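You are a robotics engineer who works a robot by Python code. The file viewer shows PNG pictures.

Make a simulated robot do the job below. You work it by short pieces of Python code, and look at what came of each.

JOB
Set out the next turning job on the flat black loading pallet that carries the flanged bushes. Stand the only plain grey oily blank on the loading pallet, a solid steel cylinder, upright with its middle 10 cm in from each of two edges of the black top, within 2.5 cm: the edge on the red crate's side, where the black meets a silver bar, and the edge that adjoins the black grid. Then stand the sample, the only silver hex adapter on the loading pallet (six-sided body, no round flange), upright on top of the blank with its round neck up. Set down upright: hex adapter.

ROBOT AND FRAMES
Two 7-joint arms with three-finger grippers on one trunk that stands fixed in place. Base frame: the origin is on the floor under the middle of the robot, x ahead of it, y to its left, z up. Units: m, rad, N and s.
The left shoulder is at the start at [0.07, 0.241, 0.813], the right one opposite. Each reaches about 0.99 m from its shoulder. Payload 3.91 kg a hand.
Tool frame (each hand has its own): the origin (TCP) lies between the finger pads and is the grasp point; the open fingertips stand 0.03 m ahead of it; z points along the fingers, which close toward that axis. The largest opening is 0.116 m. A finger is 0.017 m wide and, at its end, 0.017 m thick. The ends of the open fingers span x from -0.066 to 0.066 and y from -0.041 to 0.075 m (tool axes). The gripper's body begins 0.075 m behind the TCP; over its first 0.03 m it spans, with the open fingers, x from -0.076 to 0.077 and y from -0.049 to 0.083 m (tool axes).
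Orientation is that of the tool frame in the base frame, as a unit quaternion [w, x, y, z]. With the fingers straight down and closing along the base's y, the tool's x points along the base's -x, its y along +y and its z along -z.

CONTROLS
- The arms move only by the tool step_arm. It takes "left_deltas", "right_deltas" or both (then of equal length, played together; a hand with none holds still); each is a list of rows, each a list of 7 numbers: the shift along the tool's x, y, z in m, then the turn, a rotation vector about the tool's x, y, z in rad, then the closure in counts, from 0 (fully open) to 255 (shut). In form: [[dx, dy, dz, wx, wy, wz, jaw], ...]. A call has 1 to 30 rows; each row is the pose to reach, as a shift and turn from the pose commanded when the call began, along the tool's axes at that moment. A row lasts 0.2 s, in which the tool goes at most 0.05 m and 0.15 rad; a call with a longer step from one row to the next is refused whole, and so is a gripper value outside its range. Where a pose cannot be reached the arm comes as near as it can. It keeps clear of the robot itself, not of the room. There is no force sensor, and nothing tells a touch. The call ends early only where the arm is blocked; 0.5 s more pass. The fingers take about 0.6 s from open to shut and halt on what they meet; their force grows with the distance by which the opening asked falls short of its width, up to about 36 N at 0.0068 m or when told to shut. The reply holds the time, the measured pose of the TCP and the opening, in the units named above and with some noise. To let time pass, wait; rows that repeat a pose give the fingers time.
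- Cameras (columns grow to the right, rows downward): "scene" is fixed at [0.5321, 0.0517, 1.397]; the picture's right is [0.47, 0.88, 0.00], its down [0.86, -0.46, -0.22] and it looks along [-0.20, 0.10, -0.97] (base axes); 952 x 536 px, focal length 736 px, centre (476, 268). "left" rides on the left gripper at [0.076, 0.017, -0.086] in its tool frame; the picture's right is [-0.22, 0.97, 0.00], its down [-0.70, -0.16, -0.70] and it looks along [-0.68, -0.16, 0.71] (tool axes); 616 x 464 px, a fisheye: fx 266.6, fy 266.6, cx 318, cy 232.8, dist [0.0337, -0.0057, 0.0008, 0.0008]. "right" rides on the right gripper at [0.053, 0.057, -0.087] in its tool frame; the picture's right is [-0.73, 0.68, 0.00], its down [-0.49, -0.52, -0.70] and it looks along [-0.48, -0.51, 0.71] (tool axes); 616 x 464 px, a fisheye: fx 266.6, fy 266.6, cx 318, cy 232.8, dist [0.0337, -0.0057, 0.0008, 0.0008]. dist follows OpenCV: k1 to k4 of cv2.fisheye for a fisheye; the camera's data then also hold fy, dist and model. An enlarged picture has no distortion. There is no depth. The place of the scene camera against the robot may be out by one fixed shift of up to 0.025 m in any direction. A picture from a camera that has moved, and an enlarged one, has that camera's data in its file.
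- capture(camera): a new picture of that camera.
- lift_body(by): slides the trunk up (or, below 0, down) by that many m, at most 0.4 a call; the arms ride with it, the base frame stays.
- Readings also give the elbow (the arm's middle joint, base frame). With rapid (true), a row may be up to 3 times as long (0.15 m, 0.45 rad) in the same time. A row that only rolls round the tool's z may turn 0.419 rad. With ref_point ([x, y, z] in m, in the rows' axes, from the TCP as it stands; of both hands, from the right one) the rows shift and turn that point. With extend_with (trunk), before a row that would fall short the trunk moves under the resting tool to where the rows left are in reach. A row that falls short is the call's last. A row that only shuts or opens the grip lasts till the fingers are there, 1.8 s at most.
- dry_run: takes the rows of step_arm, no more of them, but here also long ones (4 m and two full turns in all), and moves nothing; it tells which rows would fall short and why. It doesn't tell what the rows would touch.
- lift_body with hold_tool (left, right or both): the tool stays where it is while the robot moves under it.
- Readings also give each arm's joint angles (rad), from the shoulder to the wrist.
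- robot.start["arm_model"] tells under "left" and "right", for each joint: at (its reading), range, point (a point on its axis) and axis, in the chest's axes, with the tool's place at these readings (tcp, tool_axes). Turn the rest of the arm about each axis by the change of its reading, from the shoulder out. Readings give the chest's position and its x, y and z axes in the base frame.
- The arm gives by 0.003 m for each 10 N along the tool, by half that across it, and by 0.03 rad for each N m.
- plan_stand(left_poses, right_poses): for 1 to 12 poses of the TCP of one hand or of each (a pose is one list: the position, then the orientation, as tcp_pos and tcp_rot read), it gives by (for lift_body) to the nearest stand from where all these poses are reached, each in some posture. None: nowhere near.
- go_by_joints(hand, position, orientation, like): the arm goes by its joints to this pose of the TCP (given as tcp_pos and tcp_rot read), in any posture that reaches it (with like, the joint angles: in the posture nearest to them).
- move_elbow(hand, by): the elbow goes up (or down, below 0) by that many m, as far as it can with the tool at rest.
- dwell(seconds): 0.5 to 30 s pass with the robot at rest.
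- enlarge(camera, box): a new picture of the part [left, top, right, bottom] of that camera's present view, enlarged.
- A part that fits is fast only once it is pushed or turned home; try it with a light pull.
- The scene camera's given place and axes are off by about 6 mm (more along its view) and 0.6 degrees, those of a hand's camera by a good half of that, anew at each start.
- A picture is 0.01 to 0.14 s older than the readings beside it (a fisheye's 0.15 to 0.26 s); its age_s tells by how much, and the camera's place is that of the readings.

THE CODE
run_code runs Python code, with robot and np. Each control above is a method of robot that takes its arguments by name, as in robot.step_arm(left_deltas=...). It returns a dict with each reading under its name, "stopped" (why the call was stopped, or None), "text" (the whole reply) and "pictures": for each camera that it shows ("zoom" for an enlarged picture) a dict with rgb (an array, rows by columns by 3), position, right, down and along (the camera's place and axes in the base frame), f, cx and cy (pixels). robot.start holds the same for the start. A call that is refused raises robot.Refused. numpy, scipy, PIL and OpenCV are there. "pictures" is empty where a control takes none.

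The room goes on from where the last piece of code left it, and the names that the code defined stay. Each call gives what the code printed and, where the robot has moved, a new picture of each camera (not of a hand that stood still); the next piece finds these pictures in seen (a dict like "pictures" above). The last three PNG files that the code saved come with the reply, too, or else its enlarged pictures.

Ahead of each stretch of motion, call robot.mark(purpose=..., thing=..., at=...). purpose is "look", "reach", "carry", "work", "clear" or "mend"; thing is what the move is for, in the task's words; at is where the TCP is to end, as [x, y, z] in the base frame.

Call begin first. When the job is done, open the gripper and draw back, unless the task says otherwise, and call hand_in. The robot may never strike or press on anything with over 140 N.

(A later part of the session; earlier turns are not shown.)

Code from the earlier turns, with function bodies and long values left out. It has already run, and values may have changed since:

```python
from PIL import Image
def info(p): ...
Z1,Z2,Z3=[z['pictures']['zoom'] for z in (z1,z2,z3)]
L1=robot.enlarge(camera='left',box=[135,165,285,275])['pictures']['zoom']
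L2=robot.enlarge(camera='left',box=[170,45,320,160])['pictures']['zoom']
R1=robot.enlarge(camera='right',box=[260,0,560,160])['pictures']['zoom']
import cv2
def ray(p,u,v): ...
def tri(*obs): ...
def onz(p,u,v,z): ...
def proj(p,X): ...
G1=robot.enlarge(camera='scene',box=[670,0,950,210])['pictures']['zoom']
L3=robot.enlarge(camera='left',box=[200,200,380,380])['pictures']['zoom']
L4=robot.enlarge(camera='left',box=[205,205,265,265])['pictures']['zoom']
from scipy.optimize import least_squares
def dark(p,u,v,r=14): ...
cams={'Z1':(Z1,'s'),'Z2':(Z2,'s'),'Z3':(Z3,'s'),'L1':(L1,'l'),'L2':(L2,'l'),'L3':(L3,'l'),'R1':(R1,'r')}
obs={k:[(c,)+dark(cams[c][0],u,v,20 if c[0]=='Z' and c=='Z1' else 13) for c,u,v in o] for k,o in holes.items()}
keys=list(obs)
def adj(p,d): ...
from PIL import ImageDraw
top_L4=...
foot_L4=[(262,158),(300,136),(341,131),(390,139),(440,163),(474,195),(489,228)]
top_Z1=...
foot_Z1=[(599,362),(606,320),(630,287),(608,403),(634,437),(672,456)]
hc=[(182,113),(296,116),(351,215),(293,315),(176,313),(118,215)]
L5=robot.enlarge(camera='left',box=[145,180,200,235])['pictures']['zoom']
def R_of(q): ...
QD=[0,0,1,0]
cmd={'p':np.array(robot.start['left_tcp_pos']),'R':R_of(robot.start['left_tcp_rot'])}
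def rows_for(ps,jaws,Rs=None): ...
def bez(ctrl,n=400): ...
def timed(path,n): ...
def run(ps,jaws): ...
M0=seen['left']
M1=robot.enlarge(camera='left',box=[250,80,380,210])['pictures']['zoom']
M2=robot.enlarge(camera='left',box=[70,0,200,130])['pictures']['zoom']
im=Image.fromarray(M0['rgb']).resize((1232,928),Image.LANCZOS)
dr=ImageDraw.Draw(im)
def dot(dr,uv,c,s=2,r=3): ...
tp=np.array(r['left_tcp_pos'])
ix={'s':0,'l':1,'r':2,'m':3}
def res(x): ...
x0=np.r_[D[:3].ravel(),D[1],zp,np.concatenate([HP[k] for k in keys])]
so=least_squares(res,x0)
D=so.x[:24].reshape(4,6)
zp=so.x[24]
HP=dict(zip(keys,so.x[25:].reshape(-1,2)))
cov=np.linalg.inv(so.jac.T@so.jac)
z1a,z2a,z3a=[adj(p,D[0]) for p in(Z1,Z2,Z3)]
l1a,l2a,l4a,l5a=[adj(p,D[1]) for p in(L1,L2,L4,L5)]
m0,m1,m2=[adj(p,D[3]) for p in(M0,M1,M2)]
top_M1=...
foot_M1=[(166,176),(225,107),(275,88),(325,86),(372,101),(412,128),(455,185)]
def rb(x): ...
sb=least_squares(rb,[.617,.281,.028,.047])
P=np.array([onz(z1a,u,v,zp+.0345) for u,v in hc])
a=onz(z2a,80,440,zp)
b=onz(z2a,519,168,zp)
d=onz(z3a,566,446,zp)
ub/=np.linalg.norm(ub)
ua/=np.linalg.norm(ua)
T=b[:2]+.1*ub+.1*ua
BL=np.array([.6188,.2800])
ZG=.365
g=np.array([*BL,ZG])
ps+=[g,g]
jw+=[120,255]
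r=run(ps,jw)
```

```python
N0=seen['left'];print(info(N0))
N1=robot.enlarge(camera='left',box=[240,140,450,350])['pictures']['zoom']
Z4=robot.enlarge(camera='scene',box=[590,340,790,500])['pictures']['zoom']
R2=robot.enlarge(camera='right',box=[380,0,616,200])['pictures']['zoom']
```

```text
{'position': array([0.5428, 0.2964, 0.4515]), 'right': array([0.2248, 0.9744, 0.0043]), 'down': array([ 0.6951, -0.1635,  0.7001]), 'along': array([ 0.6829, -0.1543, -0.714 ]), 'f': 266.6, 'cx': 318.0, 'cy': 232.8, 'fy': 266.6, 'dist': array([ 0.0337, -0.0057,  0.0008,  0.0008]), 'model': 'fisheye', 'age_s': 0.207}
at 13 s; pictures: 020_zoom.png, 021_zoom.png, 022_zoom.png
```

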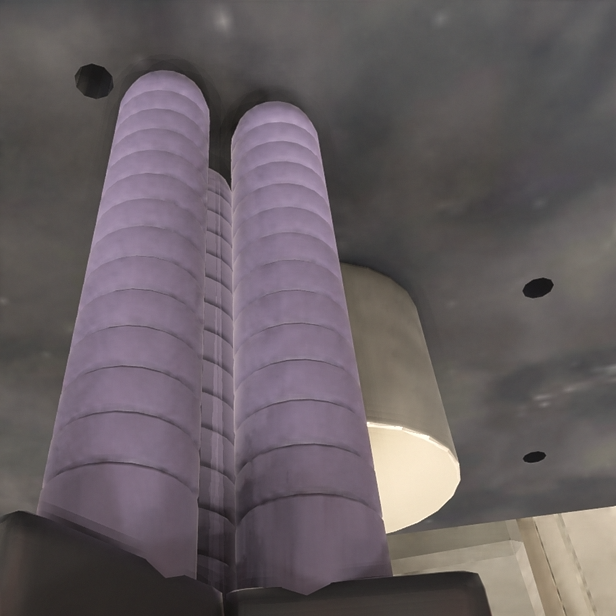

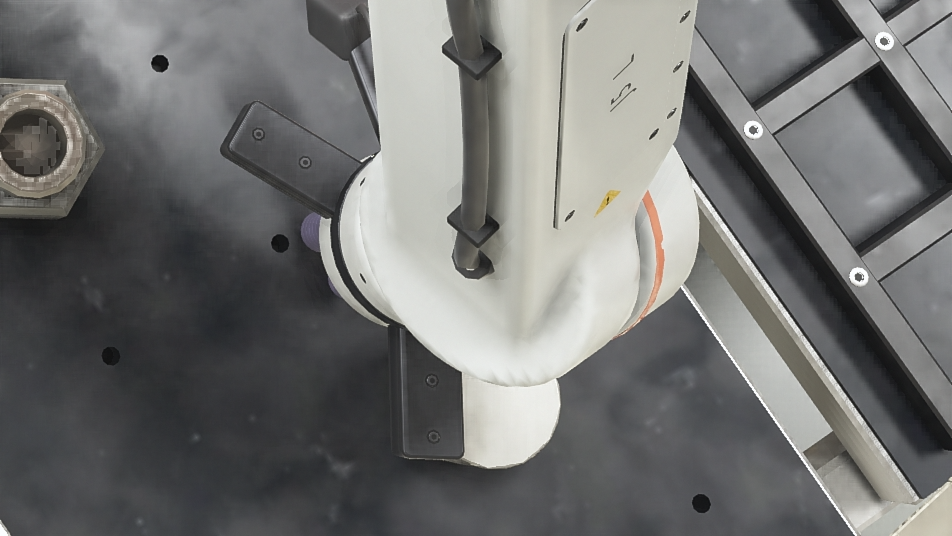

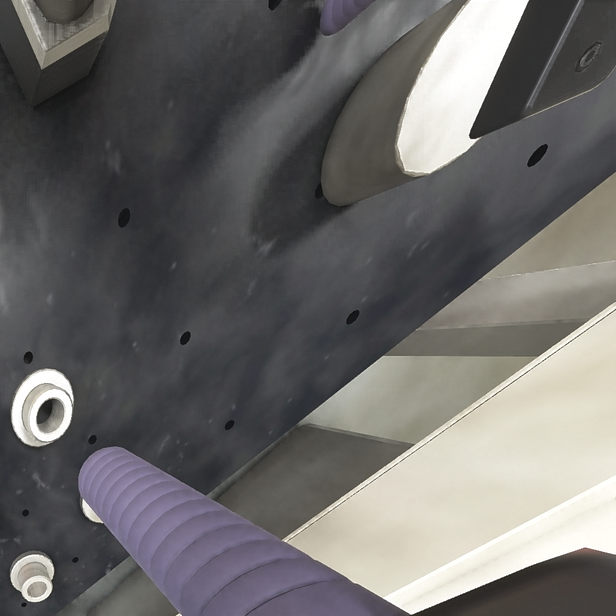

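```python
n1=adj(N1,D[3]);z4=adj(Z4,D[0]);r2=adj(R2,D[2]);H=.0472
sets=[(z4,[(556,380),(560,410),(550,440),(528,460),(497,468),(467,461)],zp+H),
(n1,[(370,421),(410,427),(450,449),(460,470),(452,497),(425,520),(388,533)],zp+H),
(n1,[(342,262),(385,274),(412,297)],zp),
(r2,[(397,145),(402,170),(422,175),(450,160),(410,100),(440,38)],zp+H),
(r2,[(322,170),(325,198),(340,207)],zp)]
def rc(x): return np.array([np.linalg.norm(onz(p,u,v,z)[:2]-x)-.0277 for p,pts,z in sets for u,v in pts])*1000
s2=least_squares(rc,[.69,.29]);print(s2.x,s2.fun.round(1))
Z5=robot.enlarge(camera='scene',box=[740,420,952,536])['pictures']['zoom']
N2=robot.enlarge(camera='left',box=[150,260,600,420])['pictures']['zoom']
R3=robot.enlarge(camera='right',box=[330,60,616,400])['pictures']['zoom']
# finger silhouettes in tool-aligned axes
tp=np.array([.62,.2795,.3639])
for name,an,pts in(('210',210,[(120,105),(209,120),(82,300),(203,330),(42,505),(197,560)]),('90',90,[(232,145),(318,135),(232,340),(350,320),(234,570),(385,560)])):
    c=tp[:2]+.0129*np.array([np.cos(np.radians(an)),np.sin(np.radians(an))])
    for u,v in pts:
        o,dd=ray(n1,u,v);h=dd[:2]/np.linalg.norm(dd[:2]);t=((c-o[:2])@h)/np.linalg.norm(dd[:2]);X=o+t*dd
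        print(name,'z',round(X[2]-tp[2],4),'off',round(h[0]*(X[1]-c[1])-h[1]*(X[0]-c[0]),4))
```

```text
[0.694099   0.29323496] [-1.  -1.  -0.9 -1.2 -1.1 -1.  -0.9 -0.7 -0.7 -0.5  0.6  2.2  2.4 -0.7
 -0.8 -0.5 -0.1 -0.1 -0.7 -2.1 -0.8  0.8  0.2  0.2 -0.1]
210 z -0.0232 off -0.0084
210 z -0.0221 off 0.0085
210 z 0.0263 off -0.0083
210 z 0.0295 off 0.0083
210 z 0.0555 off -0.0083
210 z 0.0602 off 0.0083
90 z -0.0234 off -0.0084
90 z -0.0234 off 0.0085
90 z 0.0259 off -0.009
90 z 0.024 off 0.0082
90 z 0.0586 off -0.0092
90 z 0.0583 off 0.0074
at 16 s; pictures: 023_zoom.png, 024_zoom.png, 025_zoom.png
```

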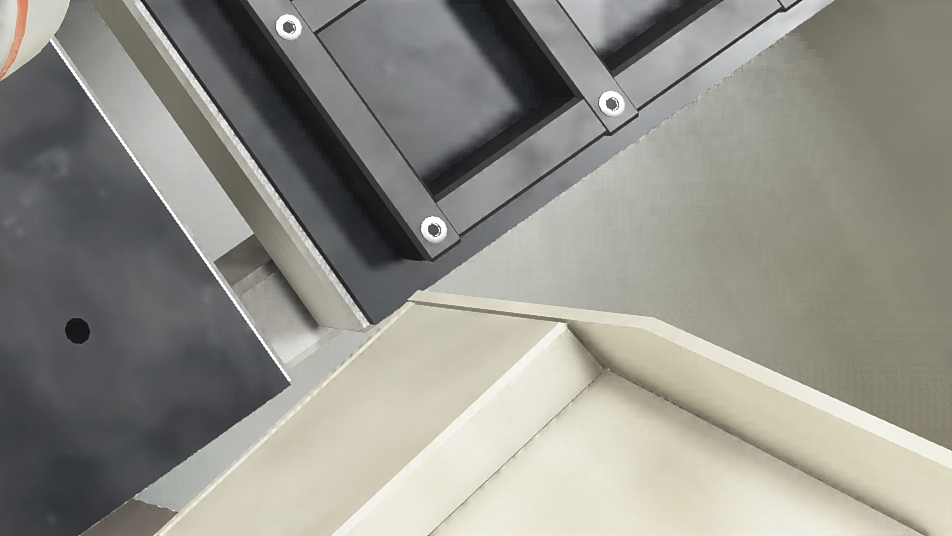

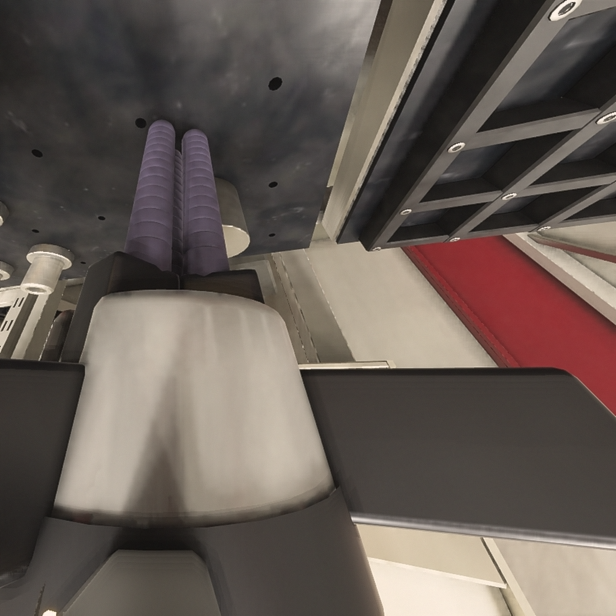

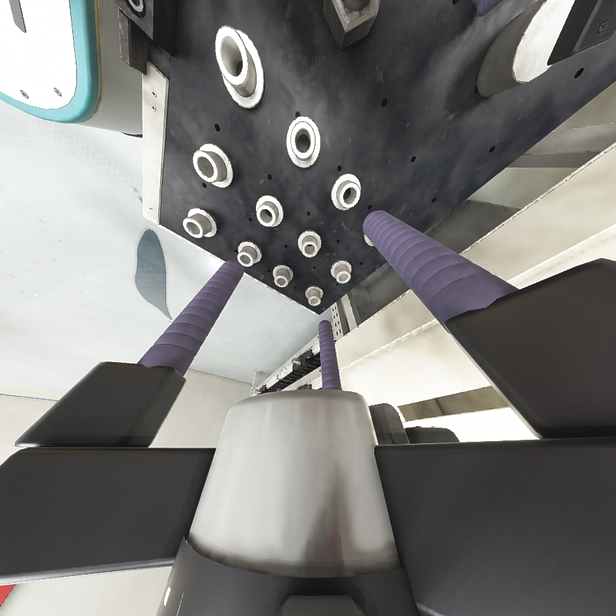

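```python
z5=adj(Z5,D[0]);l3a=adj(L3,D[1]);g1=adj(G1,D[0]);r1a=adj(R1,D[2])
c0=tri((z5,412,297),(l3a,423,336));print('corner',c0);zc=c0[0][2]
print('lower edge scene',[onz(z5,u,v,zc).round(4) for u,v in[(408,300),(280,420),(157,536)]])
print('lower edge left',[onz(l3a,u,v,zc).round(4) for u,v in[(423,335),(250,373),(0,427)]])
print('lower edge right',[onz(r1a,u,v,zc).round(4) for u,v in[(616,250),(450,365),(345,445)]])
c1=tri((z5,567,322),(l3a,420,459));print('lip top',c1,[onz(z5,u,v,c1[0][2]).round(4) for u,v in[(567,322),(335,536)]])
t0=np.array(robot.start['left_tcp_pos'])
for dz in(.10,.13,.16): print(dz,[(onz(g1,u,v,t0[2]+dz)-t0).round(3) for u,v in[(665,322),(700,295),(742,225),(622,295)]])
print('rail',[(onz(g1,u,v,t0[2]+.1)-t0).round(3) for u,v in[(570,392),(627,390)]])
BL=np.array([.6941,.2935])
print(robot.dry_run(left_deltas=rows_for([[.62,.28,.42],[*BL,.42],[*BL,.365],[*T,.38]],[68]*4))['text'])
```

```text
corner (array([0.7885, 0.4127, 0.4389]), [0.0004, 0.0004])
lower edge scene [array([0.7884, 0.4109, 0.4389]), array([0.7982, 0.3618, 0.4389]), array([0.8075, 0.3153, 0.4389])]
lower edge left [array([0.7876, 0.4132, 0.4389]), array([0.8137, 0.2764, 0.4389]), array([0.8574, 0.0403, 0.4389])]
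lower edge right [array([0.8113, 0.2951, 0.4389]), array([0.8214, 0.2232, 0.4389]), array([0.8397, 0.1525, 0.4389])]
lip top (array([0.7892, 0.4109, 0.5221]), [0.0006, 0.0006]) [array([0.7894, 0.4114, 0.5221]), array([0.8044, 0.331 , 0.5221])]
0.1 [array([0.056, 0.001, 0.1  ]), array([0.053, 0.019, 0.1  ]), array([0.036, 0.05 , 0.1  ]), array([ 0.039, -0.008,  0.1  ])]
0.13 [array([ 0.06, -0.02,  0.13]), array([ 0.057, -0.002,  0.13 ]), array([0.042, 0.027, 0.13 ]), array([ 0.044, -0.028,  0.13 ])]
0.16 [array([ 0.064, -0.04 ,  0.16 ]), array([ 0.062, -0.024,  0.16 ]), array([0.047, 0.005, 0.16 ]), array([ 0.049, -0.048,  0.16 ])]
rail [array([ 0.062, -0.047,  0.1  ]), array([ 0.072, -0.028,  0.1  ])]
every row is in reach
at 18 s; pictures: scene
```

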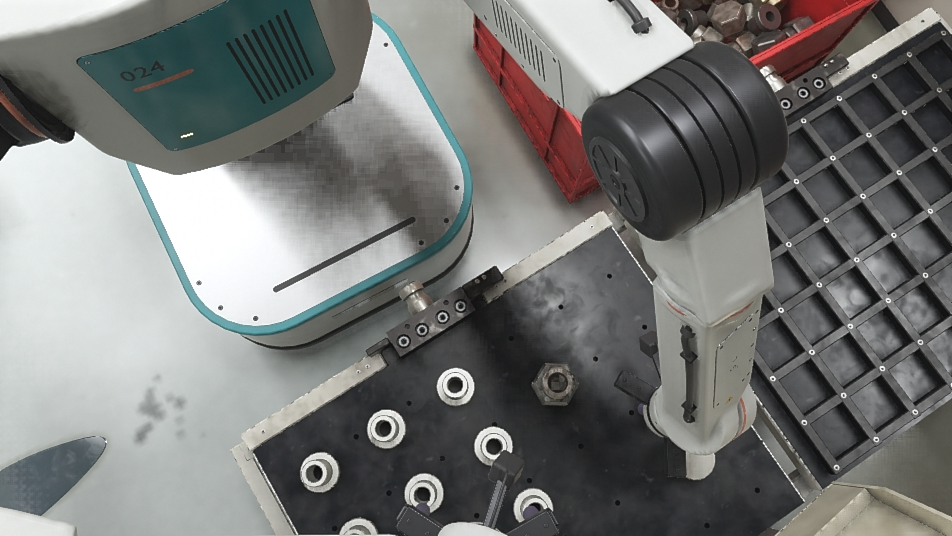

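```python
robot.mark(purpose='mend',thing='plain grey oily blank',at=[*map(float,BL),ZG])
p0=cmd['p'].copy()
path=bez([p0,[p0[0],p0[1],.43],[p0[0],p0[1],.445],[.68,.291,.44],[*BL,.42]])
ps=timed(path,8)
print(ps.round(3))
r=run(ps,[255,220,170,120,80,60,60,60])
P0=seen0=r['pictures']['left']
P1=robot.enlarge(camera='left',box=[240,90,390,240])['pictures']['zoom']
```

```text
[[0.619 0.28  0.371]
 [0.619 0.28  0.386]
 [0.621 0.28  0.408]
 [0.632 0.282 0.43 ]
 [0.656 0.287 0.436]
 [0.677 0.29  0.431]
 [0.69  0.293 0.424]
 [0.694 0.294 0.42 ]]
time_s: 19.9
left_tcp_pos: [0.6963, 0.2918, 0.4198]
left_tcp_rot: [0.001, 0.001, 1.0, 0.001]
left_width: 0.0881
left_joint angles: [1.981, 0.059, -0.049, 1.299, 0.236, -0.784, 0.105]
left_elbow: [0.4239, 0.2659, 0.9331]
right_tcp_pos: [0.6294, -0.006, 0.5933]
right_tcp_rot: [0.0, 0.0, 1.0, -0.001]
right_width: 0.1159
right_joint angles: [1.981, 0.264, 1.035, 1.491, 1.611, 1.44, -2.517]
right_elbow: [0.4079, -0.3117, 0.9441]
left joints allow a turn about the tool's z of: [3.84, -3.316]
trunk travel left (down, up): [-0.35, 0.49]
chest position: [0.0043, 0.0016, 0.8134]
chest axes: [[1.0, 0.0, -0.0051], [0.0, 1.0, -0.0005], [0.0051, 0.0005, 1.0]]
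Traceback (most recent call last):
  File "code16", line 8, in <module>
    P0=seen0=r['pictures']['left']
             ~~~~~~~~~~~~~^^^^^^^^
KeyError: 'left'
at 20 s; pictures: scene, left
```

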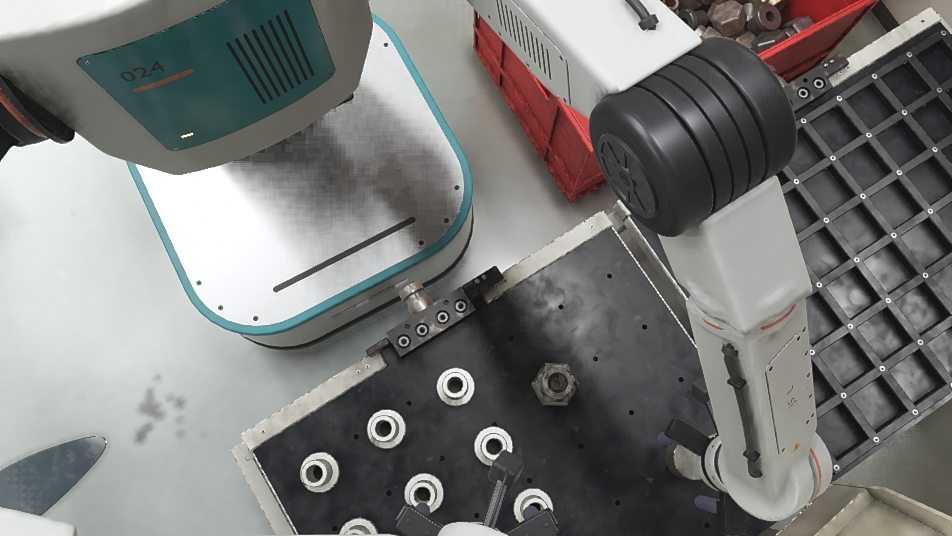

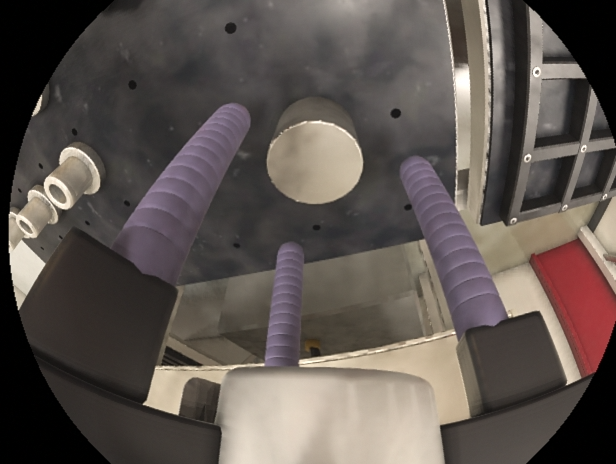

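```python
P0=seen['left'];print(info(P0))
e=robot.enlarge(camera='left',box=[250,85,380,215]);P1=e['pictures']['zoom'];print(info(P1));print(e['text'])
```

```text
{'position': array([0.6175, 0.3084, 0.508 ]), 'right': array([0.2253, 0.9743, 0.002 ]), 'down': array([ 0.6937, -0.1618,  0.7018]), 'along': array([ 0.6841, -0.1567, -0.7124]), 'f': 266.6, 'cx': 318.0, 'cy': 232.8, 'fy': 266.6, 'dist': array([ 0.0337, -0.0057,  0.0008,  0.0008]), 'model': 'fisheye', 'age_s': 0.205}
{'position': array([0.6175, 0.3084, 0.508 ]), 'right': array([0.2253, 0.9743, 0.002 ]), 'down': array([ 0.6937, -0.1618,  0.7018]), 'along': array([ 0.6841, -0.1567, -0.7124]), 'f': 1101.6, 'cx': 322.4, 'cy': 689.4, 'age_s': 0.205}
4.13 times; it has an f, cx and cy of its own
at 20 s; pictures: 030_zoom.png
```

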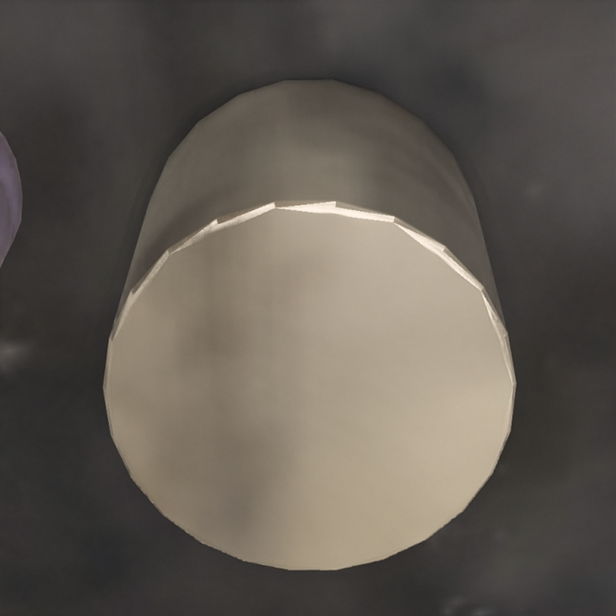

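```python
p1=adj(P1,D[3]);p0a=adj(P0,D[3])
top=[(104,387),(109,340),(168,250),(217,219),(274,202),(335,201),(394,216),(483,289),(507,335),(516,383),(510,430),(465,510),(385,559),(335,570),(288,569),(200,542),(130,473)]
foot=[(168,160),(198,122),(238,95),(285,81),(333,80),(380,94),(421,120),(453,156)]
def rc(x): return np.array([np.linalg.norm(onz(p1,u,v,z)[:2]-x[:2])-.0277 for pts,z in((top,x[2]+x[3]),(foot,x[2])) for u,v in pts])*1000
s3=least_squares(rc,[.69,.29,zp,H]);print(s3.x,s3.fun.round(1))
# finger axis from the fingertips in this picture
rr=.0881/2+.0085
def rf(x):
    o=[]
    for an,(u,v) in zip((210,90,330),[(234,119),(415,170),(290.5,254)]):
        o+=list(proj(p0a,x+[rr*np.cos(np.radians(an)),rr*np.sin(np.radians(an)),-.0215])-[u,v])
    return o
s4=least_squares(rf,[.695,.292,.42]);print('axis',s4.x,np.round(s4.fun,1))
for k,(u,v) in {'G':(0,0)}.items(): pass
print('holes',[(onz(p0a,*dark(P0,u,v,7),zp)).round(4) for u,v in[(230,28),(395,113),(132,85)]],HP['H'],HP['C'])
```

```text
[0.6931826  0.29186846 0.33036281 0.04637437] [-0.1  0.  -0.   0.   0.1  0.1  0.1 -0.2 -0.1  0.  -0.   0.2  0.1  0.1
 -0.1  0.1 -0.2 -0.1  0.1  0.1  0.   0.1 -0.1 -0.1 -0.1]
axis [0.6939771  0.29147309 0.41848547] [-0.8  0.4  0.5  0.7  0.6 -1.5]
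holes [array([0.606 , 0.2575, 0.327 ]), array([0.6895, 0.3511, 0.327 ]), array([0.6123, 0.1709, 0.327 ])] [0.68811601 0.35198602] [0.61104879 0.17281325]
at 20 s; pictures: none, as the robot has not moved
```

```python
cmd['p']=np.array([.6955,.2917,.4198])   # re-sync my book-keeping with the readings
BLc=cmd['p'][:2]+[-.001,.0004]
robot.mark(purpose='mend',thing='plain grey oily blank',at=[*map(float,BLc),ZG])
g=np.array([*BLc,ZG])
ps=list(timed(bez([cmd['p'],[*BLc,.40],g]),5));jw=[60,60,70,85,100]
ps+=[g,g,g];jw+=[118,129,140]
r=run(ps,jw)
```

```text
time_s: 22.5
left_tcp_pos: [0.6949, 0.2934, 0.3667]
left_tcp_rot: [0.001, 0.002, 1.0, 0.002]
left_width: 0.054
left_joint angles: [1.861, 0.066, -0.044, 1.22, 0.225, -0.737, 0.084]
left_elbow: [0.4324, 0.2682, 0.8908]
right_tcp_pos: [0.6295, -0.0063, 0.5932]
right_tcp_rot: [0.0, 0.0, 1.0, -0.001]
right_width: 0.1159
right_joint angles: [1.981, 0.262, 1.035, 1.491, 1.611, 1.44, -2.517]
right_elbow: [0.4079, -0.3117, 0.9441]
left joints allow a turn about the tool's z of: [3.84, -3.316]
trunk travel left (down, up): [-0.35, 0.49]
chest position: [0.0043, 0.0015, 0.8134]
chest axes: [[1.0, -0.0003, -0.0051], [0.0002, 1.0, -0.0004], [0.0051, 0.0004, 1.0]]
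at 23 s; pictures: scene, left
```

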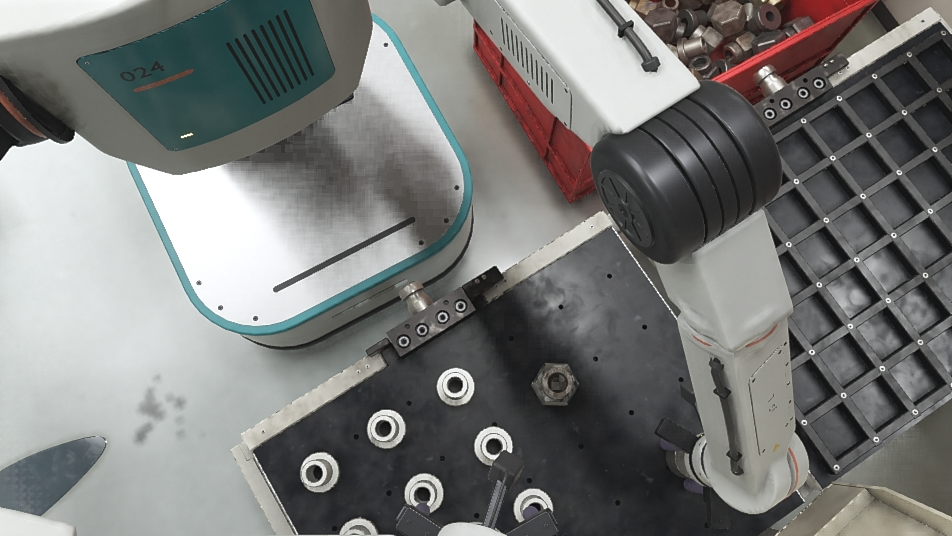

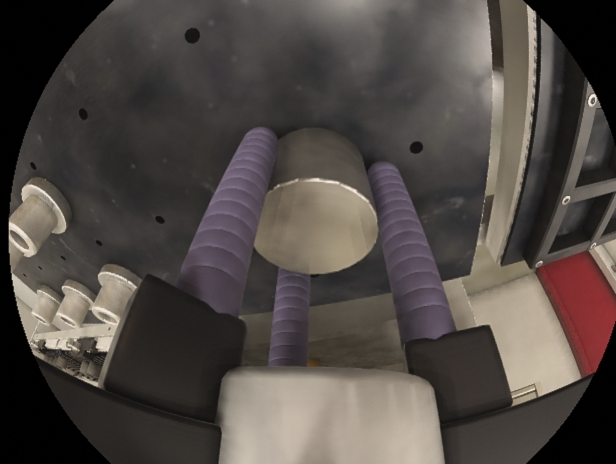

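```python
Q0=seen['left']
T=np.array([.4625,.2812])
robot.mark(purpose='carry',thing='plain grey oily blank',at=[*map(float,T),ZG])
p0=cmd['p'].copy();zh=ZG+.016
seg1=bez([p0,[p0[0],p0[1],zh],[p0[0]-.03,p0[1]-.0015,zh]],100)
seg2=bez([seg1[-1],[T[0]+.03,T[1]+.0015,zh]],100)
seg3=bez([seg2[-1],[*T,zh],[*T,ZG+.010]],100)
ps=timed(np.vstack([seg1,seg2,seg3]),16)
r=run(ps,[140]*16)
```

```text
time_s: 26.2
left_tcp_pos: [0.4648, 0.2828, 0.3792]
left_tcp_rot: [0.005, 0.0, 1.0, 0.002]
left_width: 0.054
left_joint angles: [2.164, 0.08, -0.061, 2.077, 0.093, -0.08, -0.154]
left_elbow: [0.3944, 0.2721, 0.9924]
right_tcp_pos: [0.6294, -0.0062, 0.5931]
right_tcp_rot: [0.0, 0.0, 1.0, -0.001]
right_width: 0.1159
right_joint angles: [1.979, 0.262, 1.035, 1.489, 1.611, 1.44, -2.519]
right_elbow: [0.4103, -0.313, 0.9436]
left joints allow a turn about the tool's z of: [4.363, -4.189]
trunk travel left (down, up): [-0.35, 0.49]
chest position: [0.0046, 0.0001, 0.8124]
chest axes: [[1.0, -0.0001, -0.004], [0.0001, 1.0, -0.0002], [0.004, 0.0002, 1.0]]
at 26 s; pictures: scene, left
```

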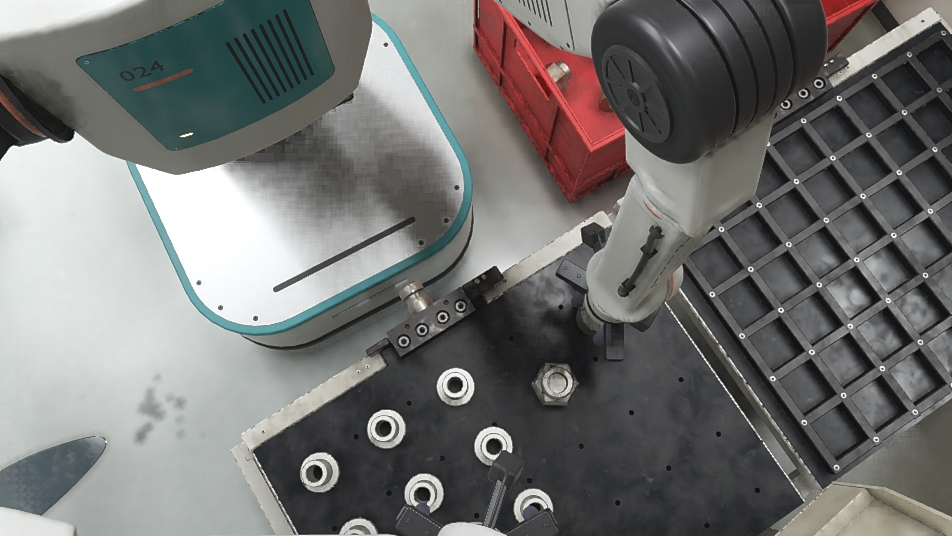

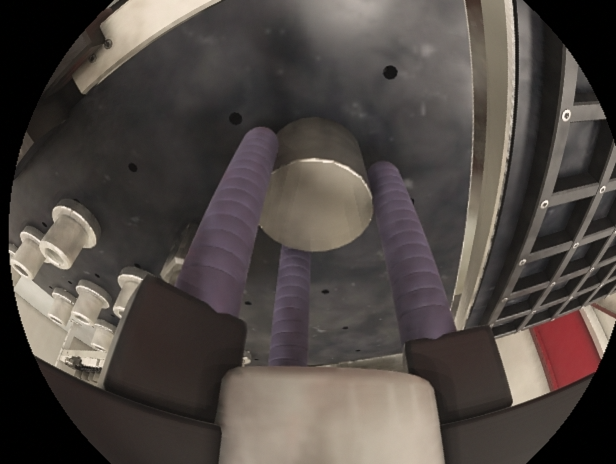

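```python
U0=seen['left'];print(info(U0))
U1=robot.enlarge(camera='left',box=[240,105,395,260])['pictures']['zoom'];print(info(U1))
U2=robot.enlarge(camera='left',box=[60,0,560,200])['pictures']['zoom']
Z6=robot.enlarge(camera='scene',box=[500,250,700,420])['pictures']['zoom']
```

```text
{'position': array([0.3843, 0.2997, 0.4658]), 'right': array([0.226 , 0.9741, 0.0057]), 'down': array([ 0.6882, -0.1638,  0.7068]), 'along': array([ 0.6894, -0.1559, -0.7074]), 'f': 266.6, 'cx': 318.0, 'cy': 232.8, 'fy': 266.6, 'dist': array([ 0.0337, -0.0057,  0.0008,  0.0008]), 'model': 'fisheye', 'age_s': 0.215}
{'position': array([0.3843, 0.2997, 0.4658]), 'right': array([0.226 , 0.9741, 0.0057]), 'down': array([ 0.6882, -0.1638,  0.7068]), 'along': array([ 0.6894, -0.1559, -0.7074]), 'f': 958.2, 'cx': 309.9, 'cy': 511.8, 'age_s': 0.215}
at 26 s; pictures: 035_zoom.png, 036_zoom.png, 037_zoom.png
```

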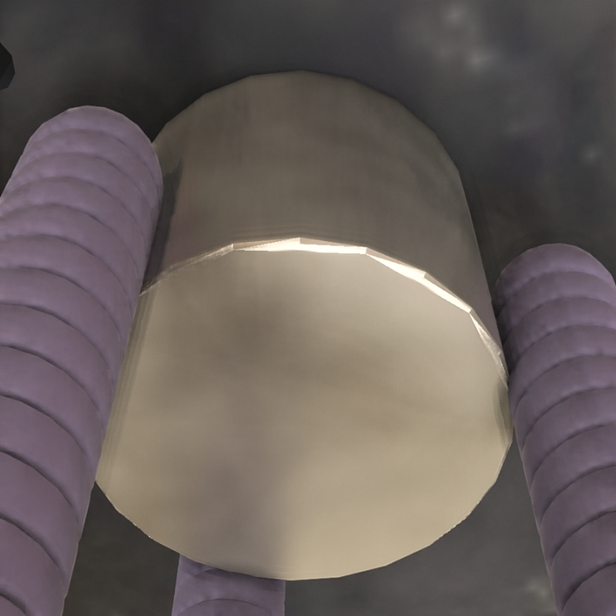

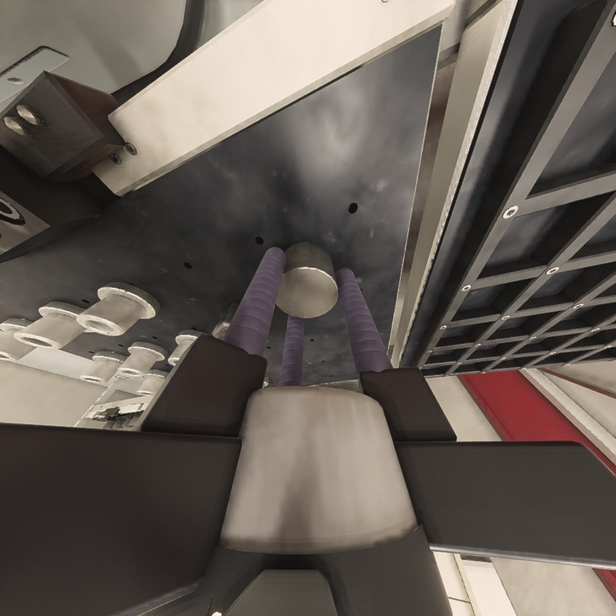

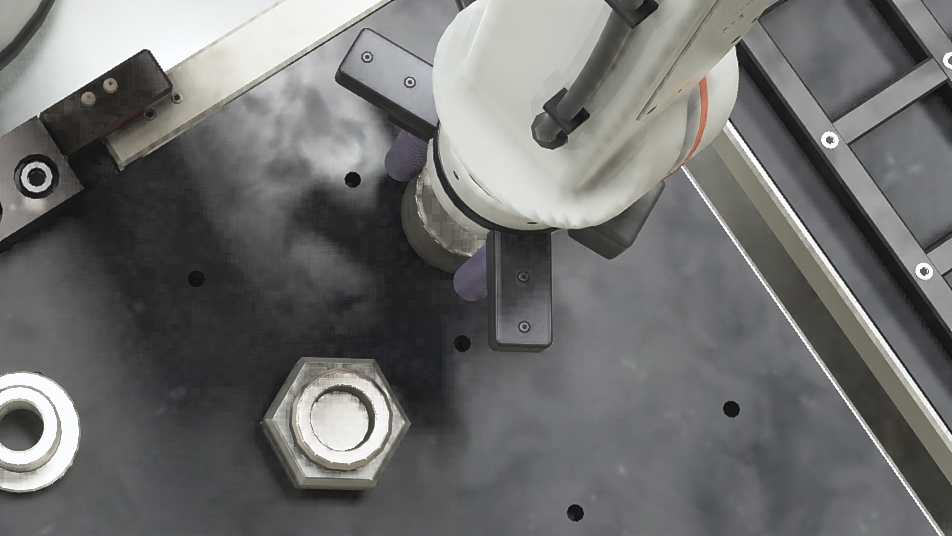

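```python
u1=adj(U1,D[3]);u2=adj(U2,D[3]);u0=adj(U0,D[3])
top=[(141,291),(170,266),(232,243),(300,237),(367,247),(425,272),(472,310),(503,354),(513,432),(472,512),(428,547),(374,570),(315,579),(252,576),(190,560),(135,524),(97,483)]
foot=[(163,127),(202,95),(250,75),(298,70),(346,77),(395,98),(433,130),(457,170)]
def rc(x): return np.array([np.linalg.norm(onz(u1,u,v,z)[:2]-x[:2])-.0277 for pts,z in((top,x[2]+x[3]),(foot,x[2])) for u,v in pts])*1000
s5=least_squares(rc,[.46,.28,zp,H]);print(s5.x,s5.fun.round(1))
C=s5.x[:2]
def dl(C,A,B): t=(B-A)[:2]/np.linalg.norm((B-A)[:2]);w=C-A[:2];return abs(t[0]*w[1]-t[1]*w[0])
for z in(.328,.331):
    print(z,'bar',dl(C,onz(u2,125,195,z),onz(u2,441,23,z)),'grid',dl(C,onz(u2,441,25,z),onz(u2,401,290,z)))
print('by the scene fit',dl(C,a,b),dl(C,b,d))
```

```text
[0.46152021 0.2830017  0.32734949 0.04719386] [-0.5  0.1  0.2  0.2  0.1  0.  -0.1 -0.  -0.1 -0.   0.1  0.2 -0.1 -0.1
  0.3 -0.2 -0.1  0.1  0.   0.1 -0.  -0.1 -0.   0.  -0.1]
0.328 bar 0.1008387983012343 grid 0.10034178770880002
0.331 bar 0.10028826520975963 grid 0.09876408041104068
by the scene fit 0.0995642568165559 0.0981965302767363
at 26 s; pictures: none, as the robot has not moved
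```

```python
E=R_of(QD)*R_of(robot.start['left_tcp_rot']).inv()
pc=np.array(robot.start['left_tcp_pos'])+E.apply([.0785,-.2139,-.2516]);print(pc)
cmd['p']=pc;cmd['R']=E*R_of(QD)
HX=np.array([.5192,.1800]);BP=s5.x[:2].copy()
p0=cmd['p'].copy()
robot.mark(purpose='clear',thing='plain grey oily blank',at=[float(p0[0]),float(p0[1]),.41])
Rk=cmd['R']
up=np.array([p0[0],p0[1],.41])
rows=rows_for([p0,p0,p0+[0,0,.004],p0+[0,0,.015],up],[125,95,70,60,60],[Rk,Rk,Rk,R_of(QD),R_of(QD)])
r=robot.step_arm(left_deltas=rows);cmd['p']=up;cmd['R']=R_of(QD);print(r['left_tcp_pos'],r['left_tcp_rot'],r['left_width'],r['stopped'])
robot.mark(purpose='reach',thing='silver hex adapter',at=[*map(float,HX),ZG])
path=bez([up,[up[0],up[1],.455],[*HX,.46],[*HX,.428]])
r=run(timed(path,8),[60]*8)
```

```text
[0.46210748 0.28400748 0.37466243]
[0.4613, 0.2827, 0.409] [-0.002, 0.001, 1.0, -0.001] 0.0891 None
time_s: 30.0
left_tcp_pos: [0.5175, 0.1784, 0.4274]
left_tcp_rot: [-0.001, 0.001, 1.0, 0.001]
left_width: 0.0891
left_joint angles: [2.258, -0.154, 0.063, 1.962, 0.251, -0.333, 0.08]
left_elbow: [0.3713, 0.183, 1.019]
right_tcp_pos: [0.6294, -0.0063, 0.5933]
right_tcp_rot: [0.0, 0.0, 1.0, -0.001]
right_width: 0.1159
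right_joint angles: [1.981, 0.262, 1.035, 1.489, 1.611, 1.44, -2.519]
right_elbow: [0.4103, -0.313, 0.9436]
left joints allow a turn about the tool's z of: [4.363, -1.222]
trunk travel left (down, up): [-0.35, 0.49]
chest position: [0.005, -0.0, 0.8122]
chest axes: [[1.0, 0.0, -0.0045], [0.0, 1.0, -0.0001], [0.0045, 0.0001, 1.0]]
at 30 s; pictures: scene, left
```

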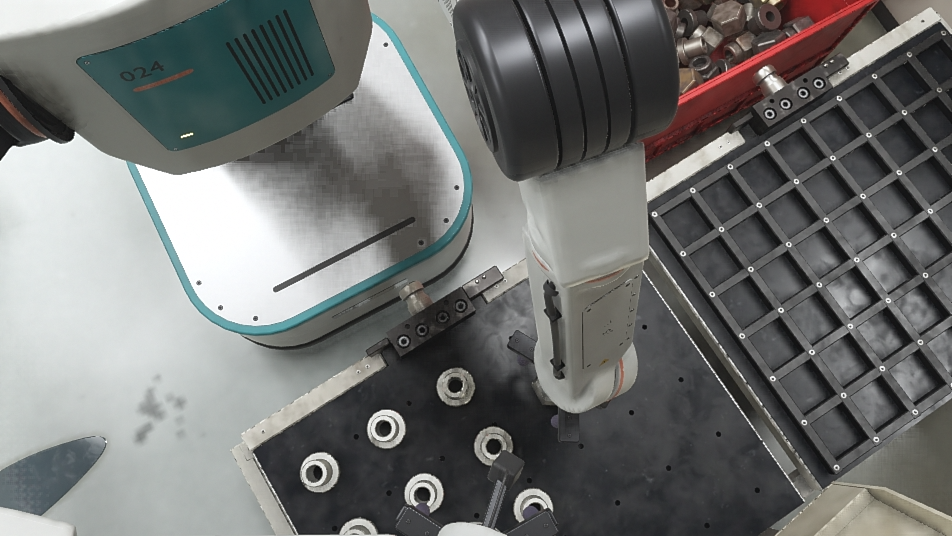

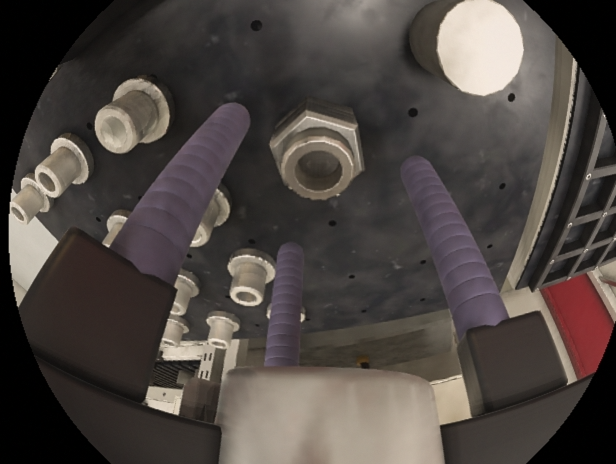

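```python
V0=seen['left'];print(info(V0))
V1=robot.enlarge(camera='left',box=[255,85,380,210])['pictures']['zoom']
V2=robot.enlarge(camera='left',box=[400,0,535,110])['pictures']['zoom']
```

```text
{'position': array([0.4416, 0.1955, 0.5152]), 'right': array([2.253e-01, 9.743e-01, 8.000e-04]), 'down': array([ 0.6974, -0.1618,  0.6982]), 'along': array([ 0.6804, -0.1567, -0.7159]), 'f': 266.6, 'cx': 318.0, 'cy': 232.8, 'fy': 266.6, 'dist': array([ 0.0337, -0.0057,  0.0008,  0.0008]), 'model': 'fisheye', 'age_s': 0.199}
at 30 s; pictures: 041_zoom.png, 042_zoom.png
```

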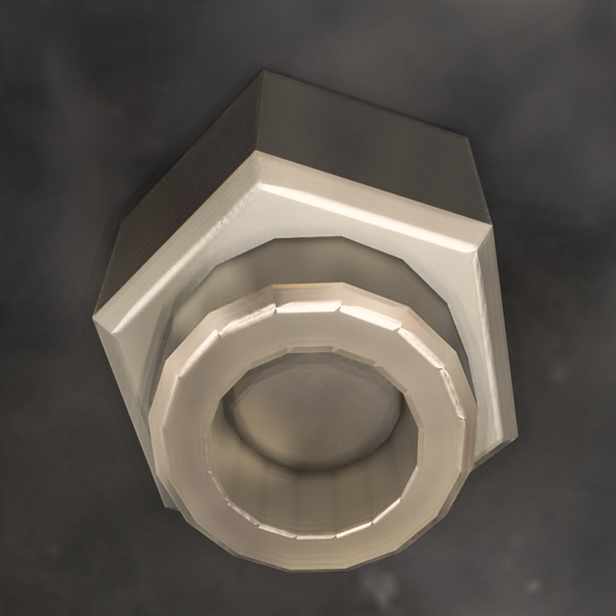

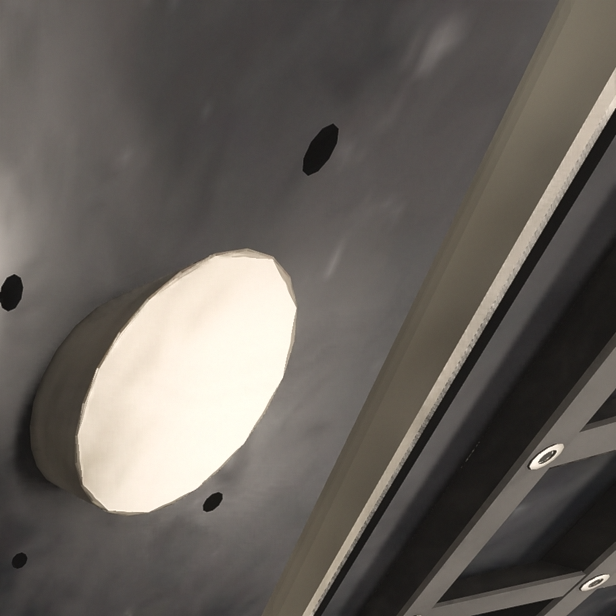

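```python
v0,v1,v2=[adj(p,D[3]) for p in(V0,V1,V2)]
topc={180:(257,150),120:(492,225),60:(518,436),240:(93,317),300:(165,506)}
botc={180:(264,68),120:(468,138),240:(121,224)}
def rh(x):
    cx,cy,z,an,R_,h=x;o=[]
    for dct,zz in((topc,z+h),(botc,z)):
        for k,uv in dct.items():
            t=np.radians(k)+an;o+=list(proj(v1,[cx+R_*np.cos(t),cy+R_*np.sin(t),zz])-uv)
    o.append((R_-.0322)/.0002)
    return o
s6=least_squares(rh,[.519,.18,.329,0,.032,.034],x_scale=.001);print(s6.x,np.degrees(s6.x[3]),np.round(s6.fun,1))
top=[(76,445),(95,372),(145,298),(215,252),(247,249),(290,275),(297,308),(285,372),(247,440),(195,488),(148,512),(113,514),(82,487)]
foot=[(31,425),(38,385),(62,340),(38,468)]
def rc(x): return np.array([np.linalg.norm(onz(v2,u,v,z)[:2]-x[:2])-.0277 for pts,z in((top,x[2]+x[3]),(foot,x[2])) for u,v in pts])*1000
s7=least_squares(rc,[.46,.28,zp,H]);print('blank',s7.x,s7.fun.round(1))
rr=.0891/2+.0085
def rf(x):
    o=[]
    for an,(u,v) in zip((210,90,330),[(233.5,118.5),(415.5,169.5),(290.5,254)]):
        o+=list(proj(v0,x+[rr*np.cos(np.radians(an)),rr*np.sin(np.radians(an)),-.0215])-[u,v])
    return o
s8=least_squares(rf,[.518,.18,.427]);print('axis',s8.x,np.round(s8.fun,1))
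```

```text
[0.52103069 0.18013026 0.33043741 0.00350392 0.0322     0.03364383] 0.20075974739043914 [-1.2 -0.6  0.6 -0.2  0.2 -0.1 -0.4 -0.1  0.1  0.4  0.2  2.2  0.   0.1
  0.6 -1.7  0. ]
blank [0.4628236  0.28168471 0.33005936 0.04660865] [-0.4 -0.1  0.3  0.  -0.3 -0.  -0.1  0.   0.3 -0.4 -0.   0.4  0.1 -0.4
  0.2  0.2  0.1]
axis [0.51777298 0.17845559 0.4245824 ] [-0.6  0.1  0.3  0.8  0.4 -1.2]
at 30 s; pictures: none, as the robot has not moved
```

```python
cmd['p']=np.array([.5178,.1785,.4274])
HXc=np.array([.5208,.1801])
robot.mark(purpose='reach',thing='silver hex adapter',at=[*map(float,HXc),ZG])
g=np.array([*HXc,ZG])
ps=list(timed(bez([cmd['p'],[*HXc,.41],g]),5));jw=[60,60,70,85,100]
ps+=[g,g,g];jw+=[118,130,142]
r=run(ps,jw)
```

```text
time_s: 32.9
left_tcp_pos: [0.521, 0.1801, 0.365]
left_tcp_rot: [-0.002, 0.001, 1.0, 0.0]
left_width: 0.0554
left_joint angles: [2.091, -0.15, 0.045, 1.871, 0.227, -0.25, 0.054]
left_elbow: [0.403, 0.1834, 0.9674]
right_tcp_pos: [0.6294, -0.0062, 0.5933]
right_tcp_rot: [0.0, 0.0, 1.0, -0.001]
right_width: 0.1159
right_joint angles: [1.979, 0.262, 1.035, 1.489, 1.611, 1.44, -2.519]
right_elbow: [0.4103, -0.313, 0.9436]
left joints allow a turn about the tool's z of: [4.363, -1.745]
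trunk travel left (down, up): [-0.35, 0.49]
chest position: [0.005, -0.0, 0.8122]
chest axes: [[1.0, 0.0001, -0.0045], [-0.0001, 1.0, -0.0001], [0.0045, 0.0001, 1.0]]
at 33 s; pictures: scene, left
```

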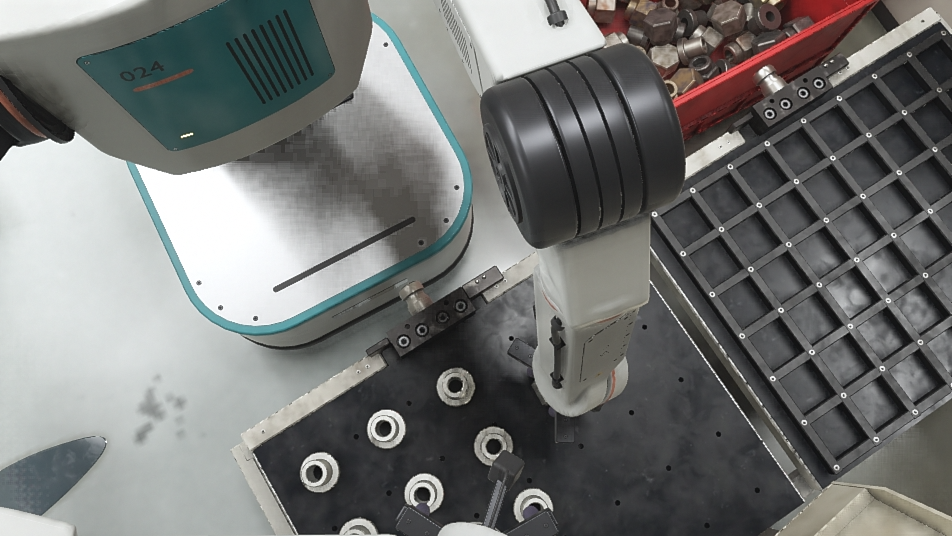

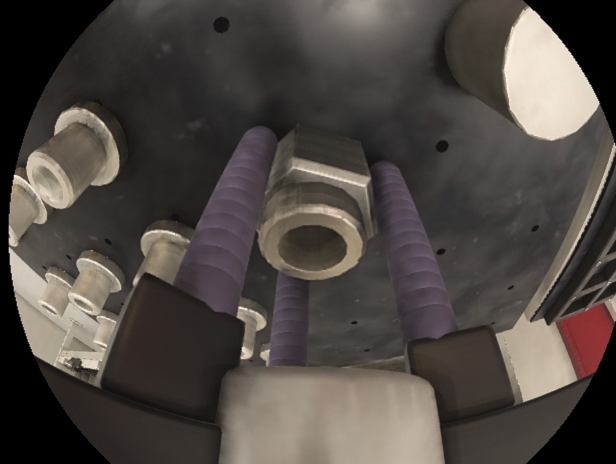

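```python
W0=seen['left']
BT=np.array([.4626,.2819]);ZP=ZG+.0468
robot.mark(purpose='carry',thing='silver hex adapter',at=[*map(float,BT),ZP])
p0=cmd['p'].copy();mid=p0+[0,0,.035]
r=run(timed(bez([p0,mid]),4),[142]*4)
W1=robot.capture(camera='left')['pictures']['left']
def shift(A,B):
    ga=cv2.cvtColor(np.ascontiguousarray(A['rgb']),cv2.COLOR_RGB2GRAY);gb=cv2.cvtColor(np.ascontiguousarray(B['rgb']),cv2.COLOR_RGB2GRAY)
    m=cv2.matchTemplate(gb[120:300,262:362],ga[170:275,272:352],cv2.TM_CCOEFF_NORMED);_,mx,_,loc=cv2.minMaxLoc(m)
    return loc[0]-10,loc[1]-50,mx
sh=shift(W0,W1);print('shift',sh)
if abs(sh[0])<=2 and abs(sh[1])<=3 and sh[2]>.5 and r['left_width']>.052:
    path=bez([mid,mid+[0,0,.045],[*BT,ZP+.045],[*BT,ZP+.014]])
    ps=timed(path,10);print(ps.round(3))
    r=run(ps,[142]*10)
```

```text
time_s: 34.0
left_tcp_pos: [0.5216, 0.1795, 0.4006]
left_tcp_rot: [-0.003, 0.001, 1.0, 0.0]
left_width: 0.0554
left_joint angles: [2.185, -0.148, 0.052, 1.92, 0.236, -0.3, 0.072]
left_elbow: [0.3874, 0.1881, 0.9977]
right_tcp_pos: [0.6297, -0.0063, 0.5931]
right_tcp_rot: [0.0, 0.0, 1.0, -0.001]
right_width: 0.1159
right_joint angles: [1.981, 0.262, 1.035, 1.491, 1.611, 1.44, -2.519]
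right_elbow: [0.4103, -0.313, 0.9436]
left joints allow a turn about the tool's z of: [4.363, -1.396]
trunk travel left (down, up): [-0.35, 0.49]
chest position: [0.0059, -0.0, 0.8122]
chest axes: [[1.0, 0.0, -0.0052], [0.0, 1.0, -0.0002], [0.0052, 0.0002, 1.0]]
shift (0, 0, 0.9892114996910095)
[[0.521 0.18  0.404]
 [0.519 0.184 0.414]
 [0.513 0.194 0.425]
 [0.505 0.209 0.435]
 [0.494 0.226 0.44 ]
 [0.484 0.245 0.443]
 [0.474 0.262 0.442]
 [0.467 0.275 0.437]
 [0.463 0.281 0.43 ]
 [0.463 0.282 0.426]]
time_s: 36.5
left_tcp_pos: [0.4629, 0.2826, 0.4266]
left_tcp_rot: [-0.003, 0.001, 1.0, 0.0]
left_width: 0.0554
left_joint angles: [2.297, 0.068, -0.075, 2.135, 0.101, -0.187, -0.112]
left_elbow: [0.3673, 0.2677, 1.0359]
right_tcp_pos: [0.6296, -0.0059, 0.5931]
right_tcp_rot: [0.0, 0.0, 1.0, -0.001]
right_width: 0.1159
right_joint angles: [1.981, 0.262, 1.035, 1.489, 1.611, 1.44, -2.519]
right_elbow: [0.4103, -0.313, 0.9436]
left joints allow a turn about the tool's z of: [4.363, -3.665]
trunk travel left (down, up): [-0.35, 0.49]
chest position: [0.0057, 0.0005, 0.8122]
chest axes: [[1.0, 0.0, -0.0049], [0.0, 1.0, -0.0008], [0.0049, 0.0008, 1.0]]
at 36 s; pictures: scene, left
```

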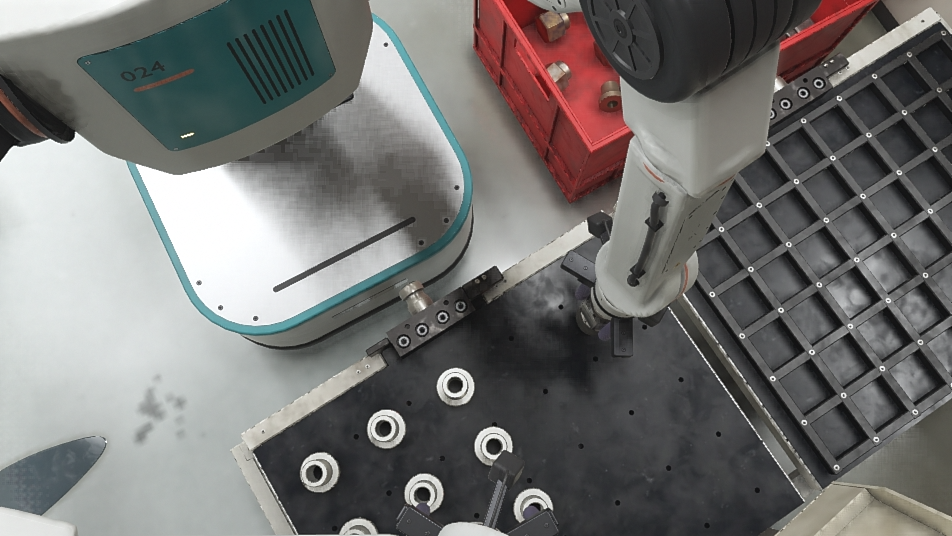

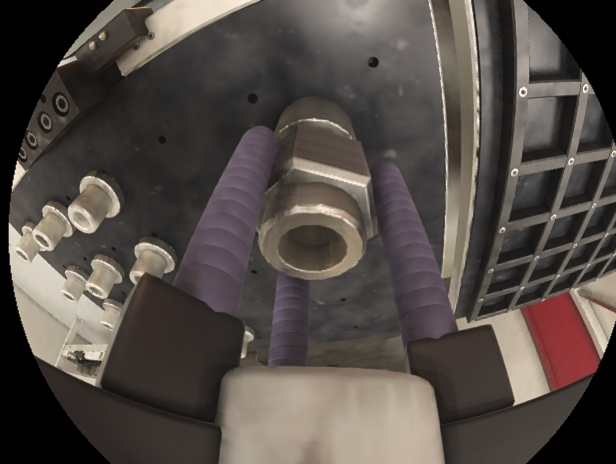

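```python
X0=seen['left'];print(info(X0),shift(W0,X0))
X1=robot.enlarge(camera='left',box=[255,85,385,215])['pictures']['zoom'];print(info(X1))
```

```text
{'position': array([0.3872, 0.3001, 0.5145]), 'right': array([ 2.269e-01,  9.739e-01, -6.000e-04]), 'down': array([ 0.6987, -0.1623,  0.6968]), 'along': array([ 0.6786, -0.1586, -0.7172]), 'f': 266.6, 'cx': 318.0, 'cy': 232.8, 'fy': 266.6, 'dist': array([ 0.0337, -0.0057,  0.0008,  0.0008]), 'model': 'fisheye', 'age_s': 0.193} (0, 0, 0.9150103330612183)
{'position': array([0.3872, 0.3001, 0.5145]), 'right': array([ 2.269e-01,  9.739e-01, -6.000e-04]), 'down': array([ 0.6987, -0.1623,  0.6968]), 'along': array([ 0.6786, -0.1586, -0.7172]), 'f': 1102.6, 'cx': 298.0, 'cy': 689.5, 'age_s': 0.193}
at 36 s; pictures: 049_zoom.png
```

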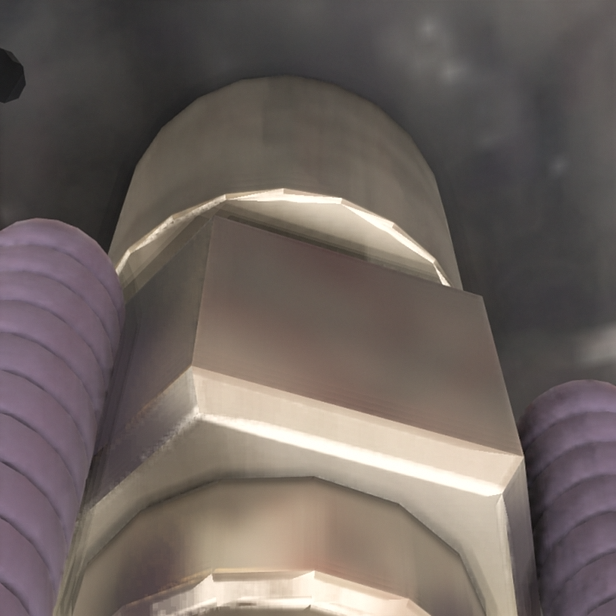

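```python
x1=adj(X1,D[3])
topc={180:(191,366),120:(523,456)};botc={180:(213,214),120:(482,296)}
def rh(x):
    cx,cy,z,an=x;o=[]
    for dct,zz in((topc,z+.0336),(botc,z)):
        for k,uv in dct.items():
            t=np.radians(k)+an;o+=list(proj(x1,[cx+.0322*np.cos(t),cy+.0322*np.sin(t),zz])-uv)
    return o
s9=least_squares(rh,[.463,.282,.39,0],x_scale=.001);print('hex',s9.x,np.round(s9.fun,1))
top=[(127,250),(172,214),(226,194),(283,188),(342,198),(394,223),(436,260)]
foot=[(137,163),(163,125),(200,96),(243,79),(287,75),(332,83),(373,103),(410,134),(435,175)]
def rc(x): return np.array([np.linalg.norm(onz(x1,u,v,z)[:2]-x[:2])-.0277 for pts,z in((top,x[2]+.0467),(foot,x[2])) for u,v in pts])*1000
s10=least_squares(rc,[.46,.28,zp]);print('blank',s10.x,s10.x[2]+.0467,s10.fun.round(1))
```

```text
hex [0.46359342 0.28262494 0.39248468 0.00371311] [-0.9 -2.1  0.9 -0.7 -0.4  2.   0.5  1.5]
blank [0.4623775  0.28219501 0.33042817] 0.3771281675915664 [-0.   0.1  0.   0.   0.  -0.  -0.  -0.   0.1  0.  -0.  -0.1 -0.1 -0.1
  0.1  0.1]
at 36 s; pictures: none, as the robot has not moved
```

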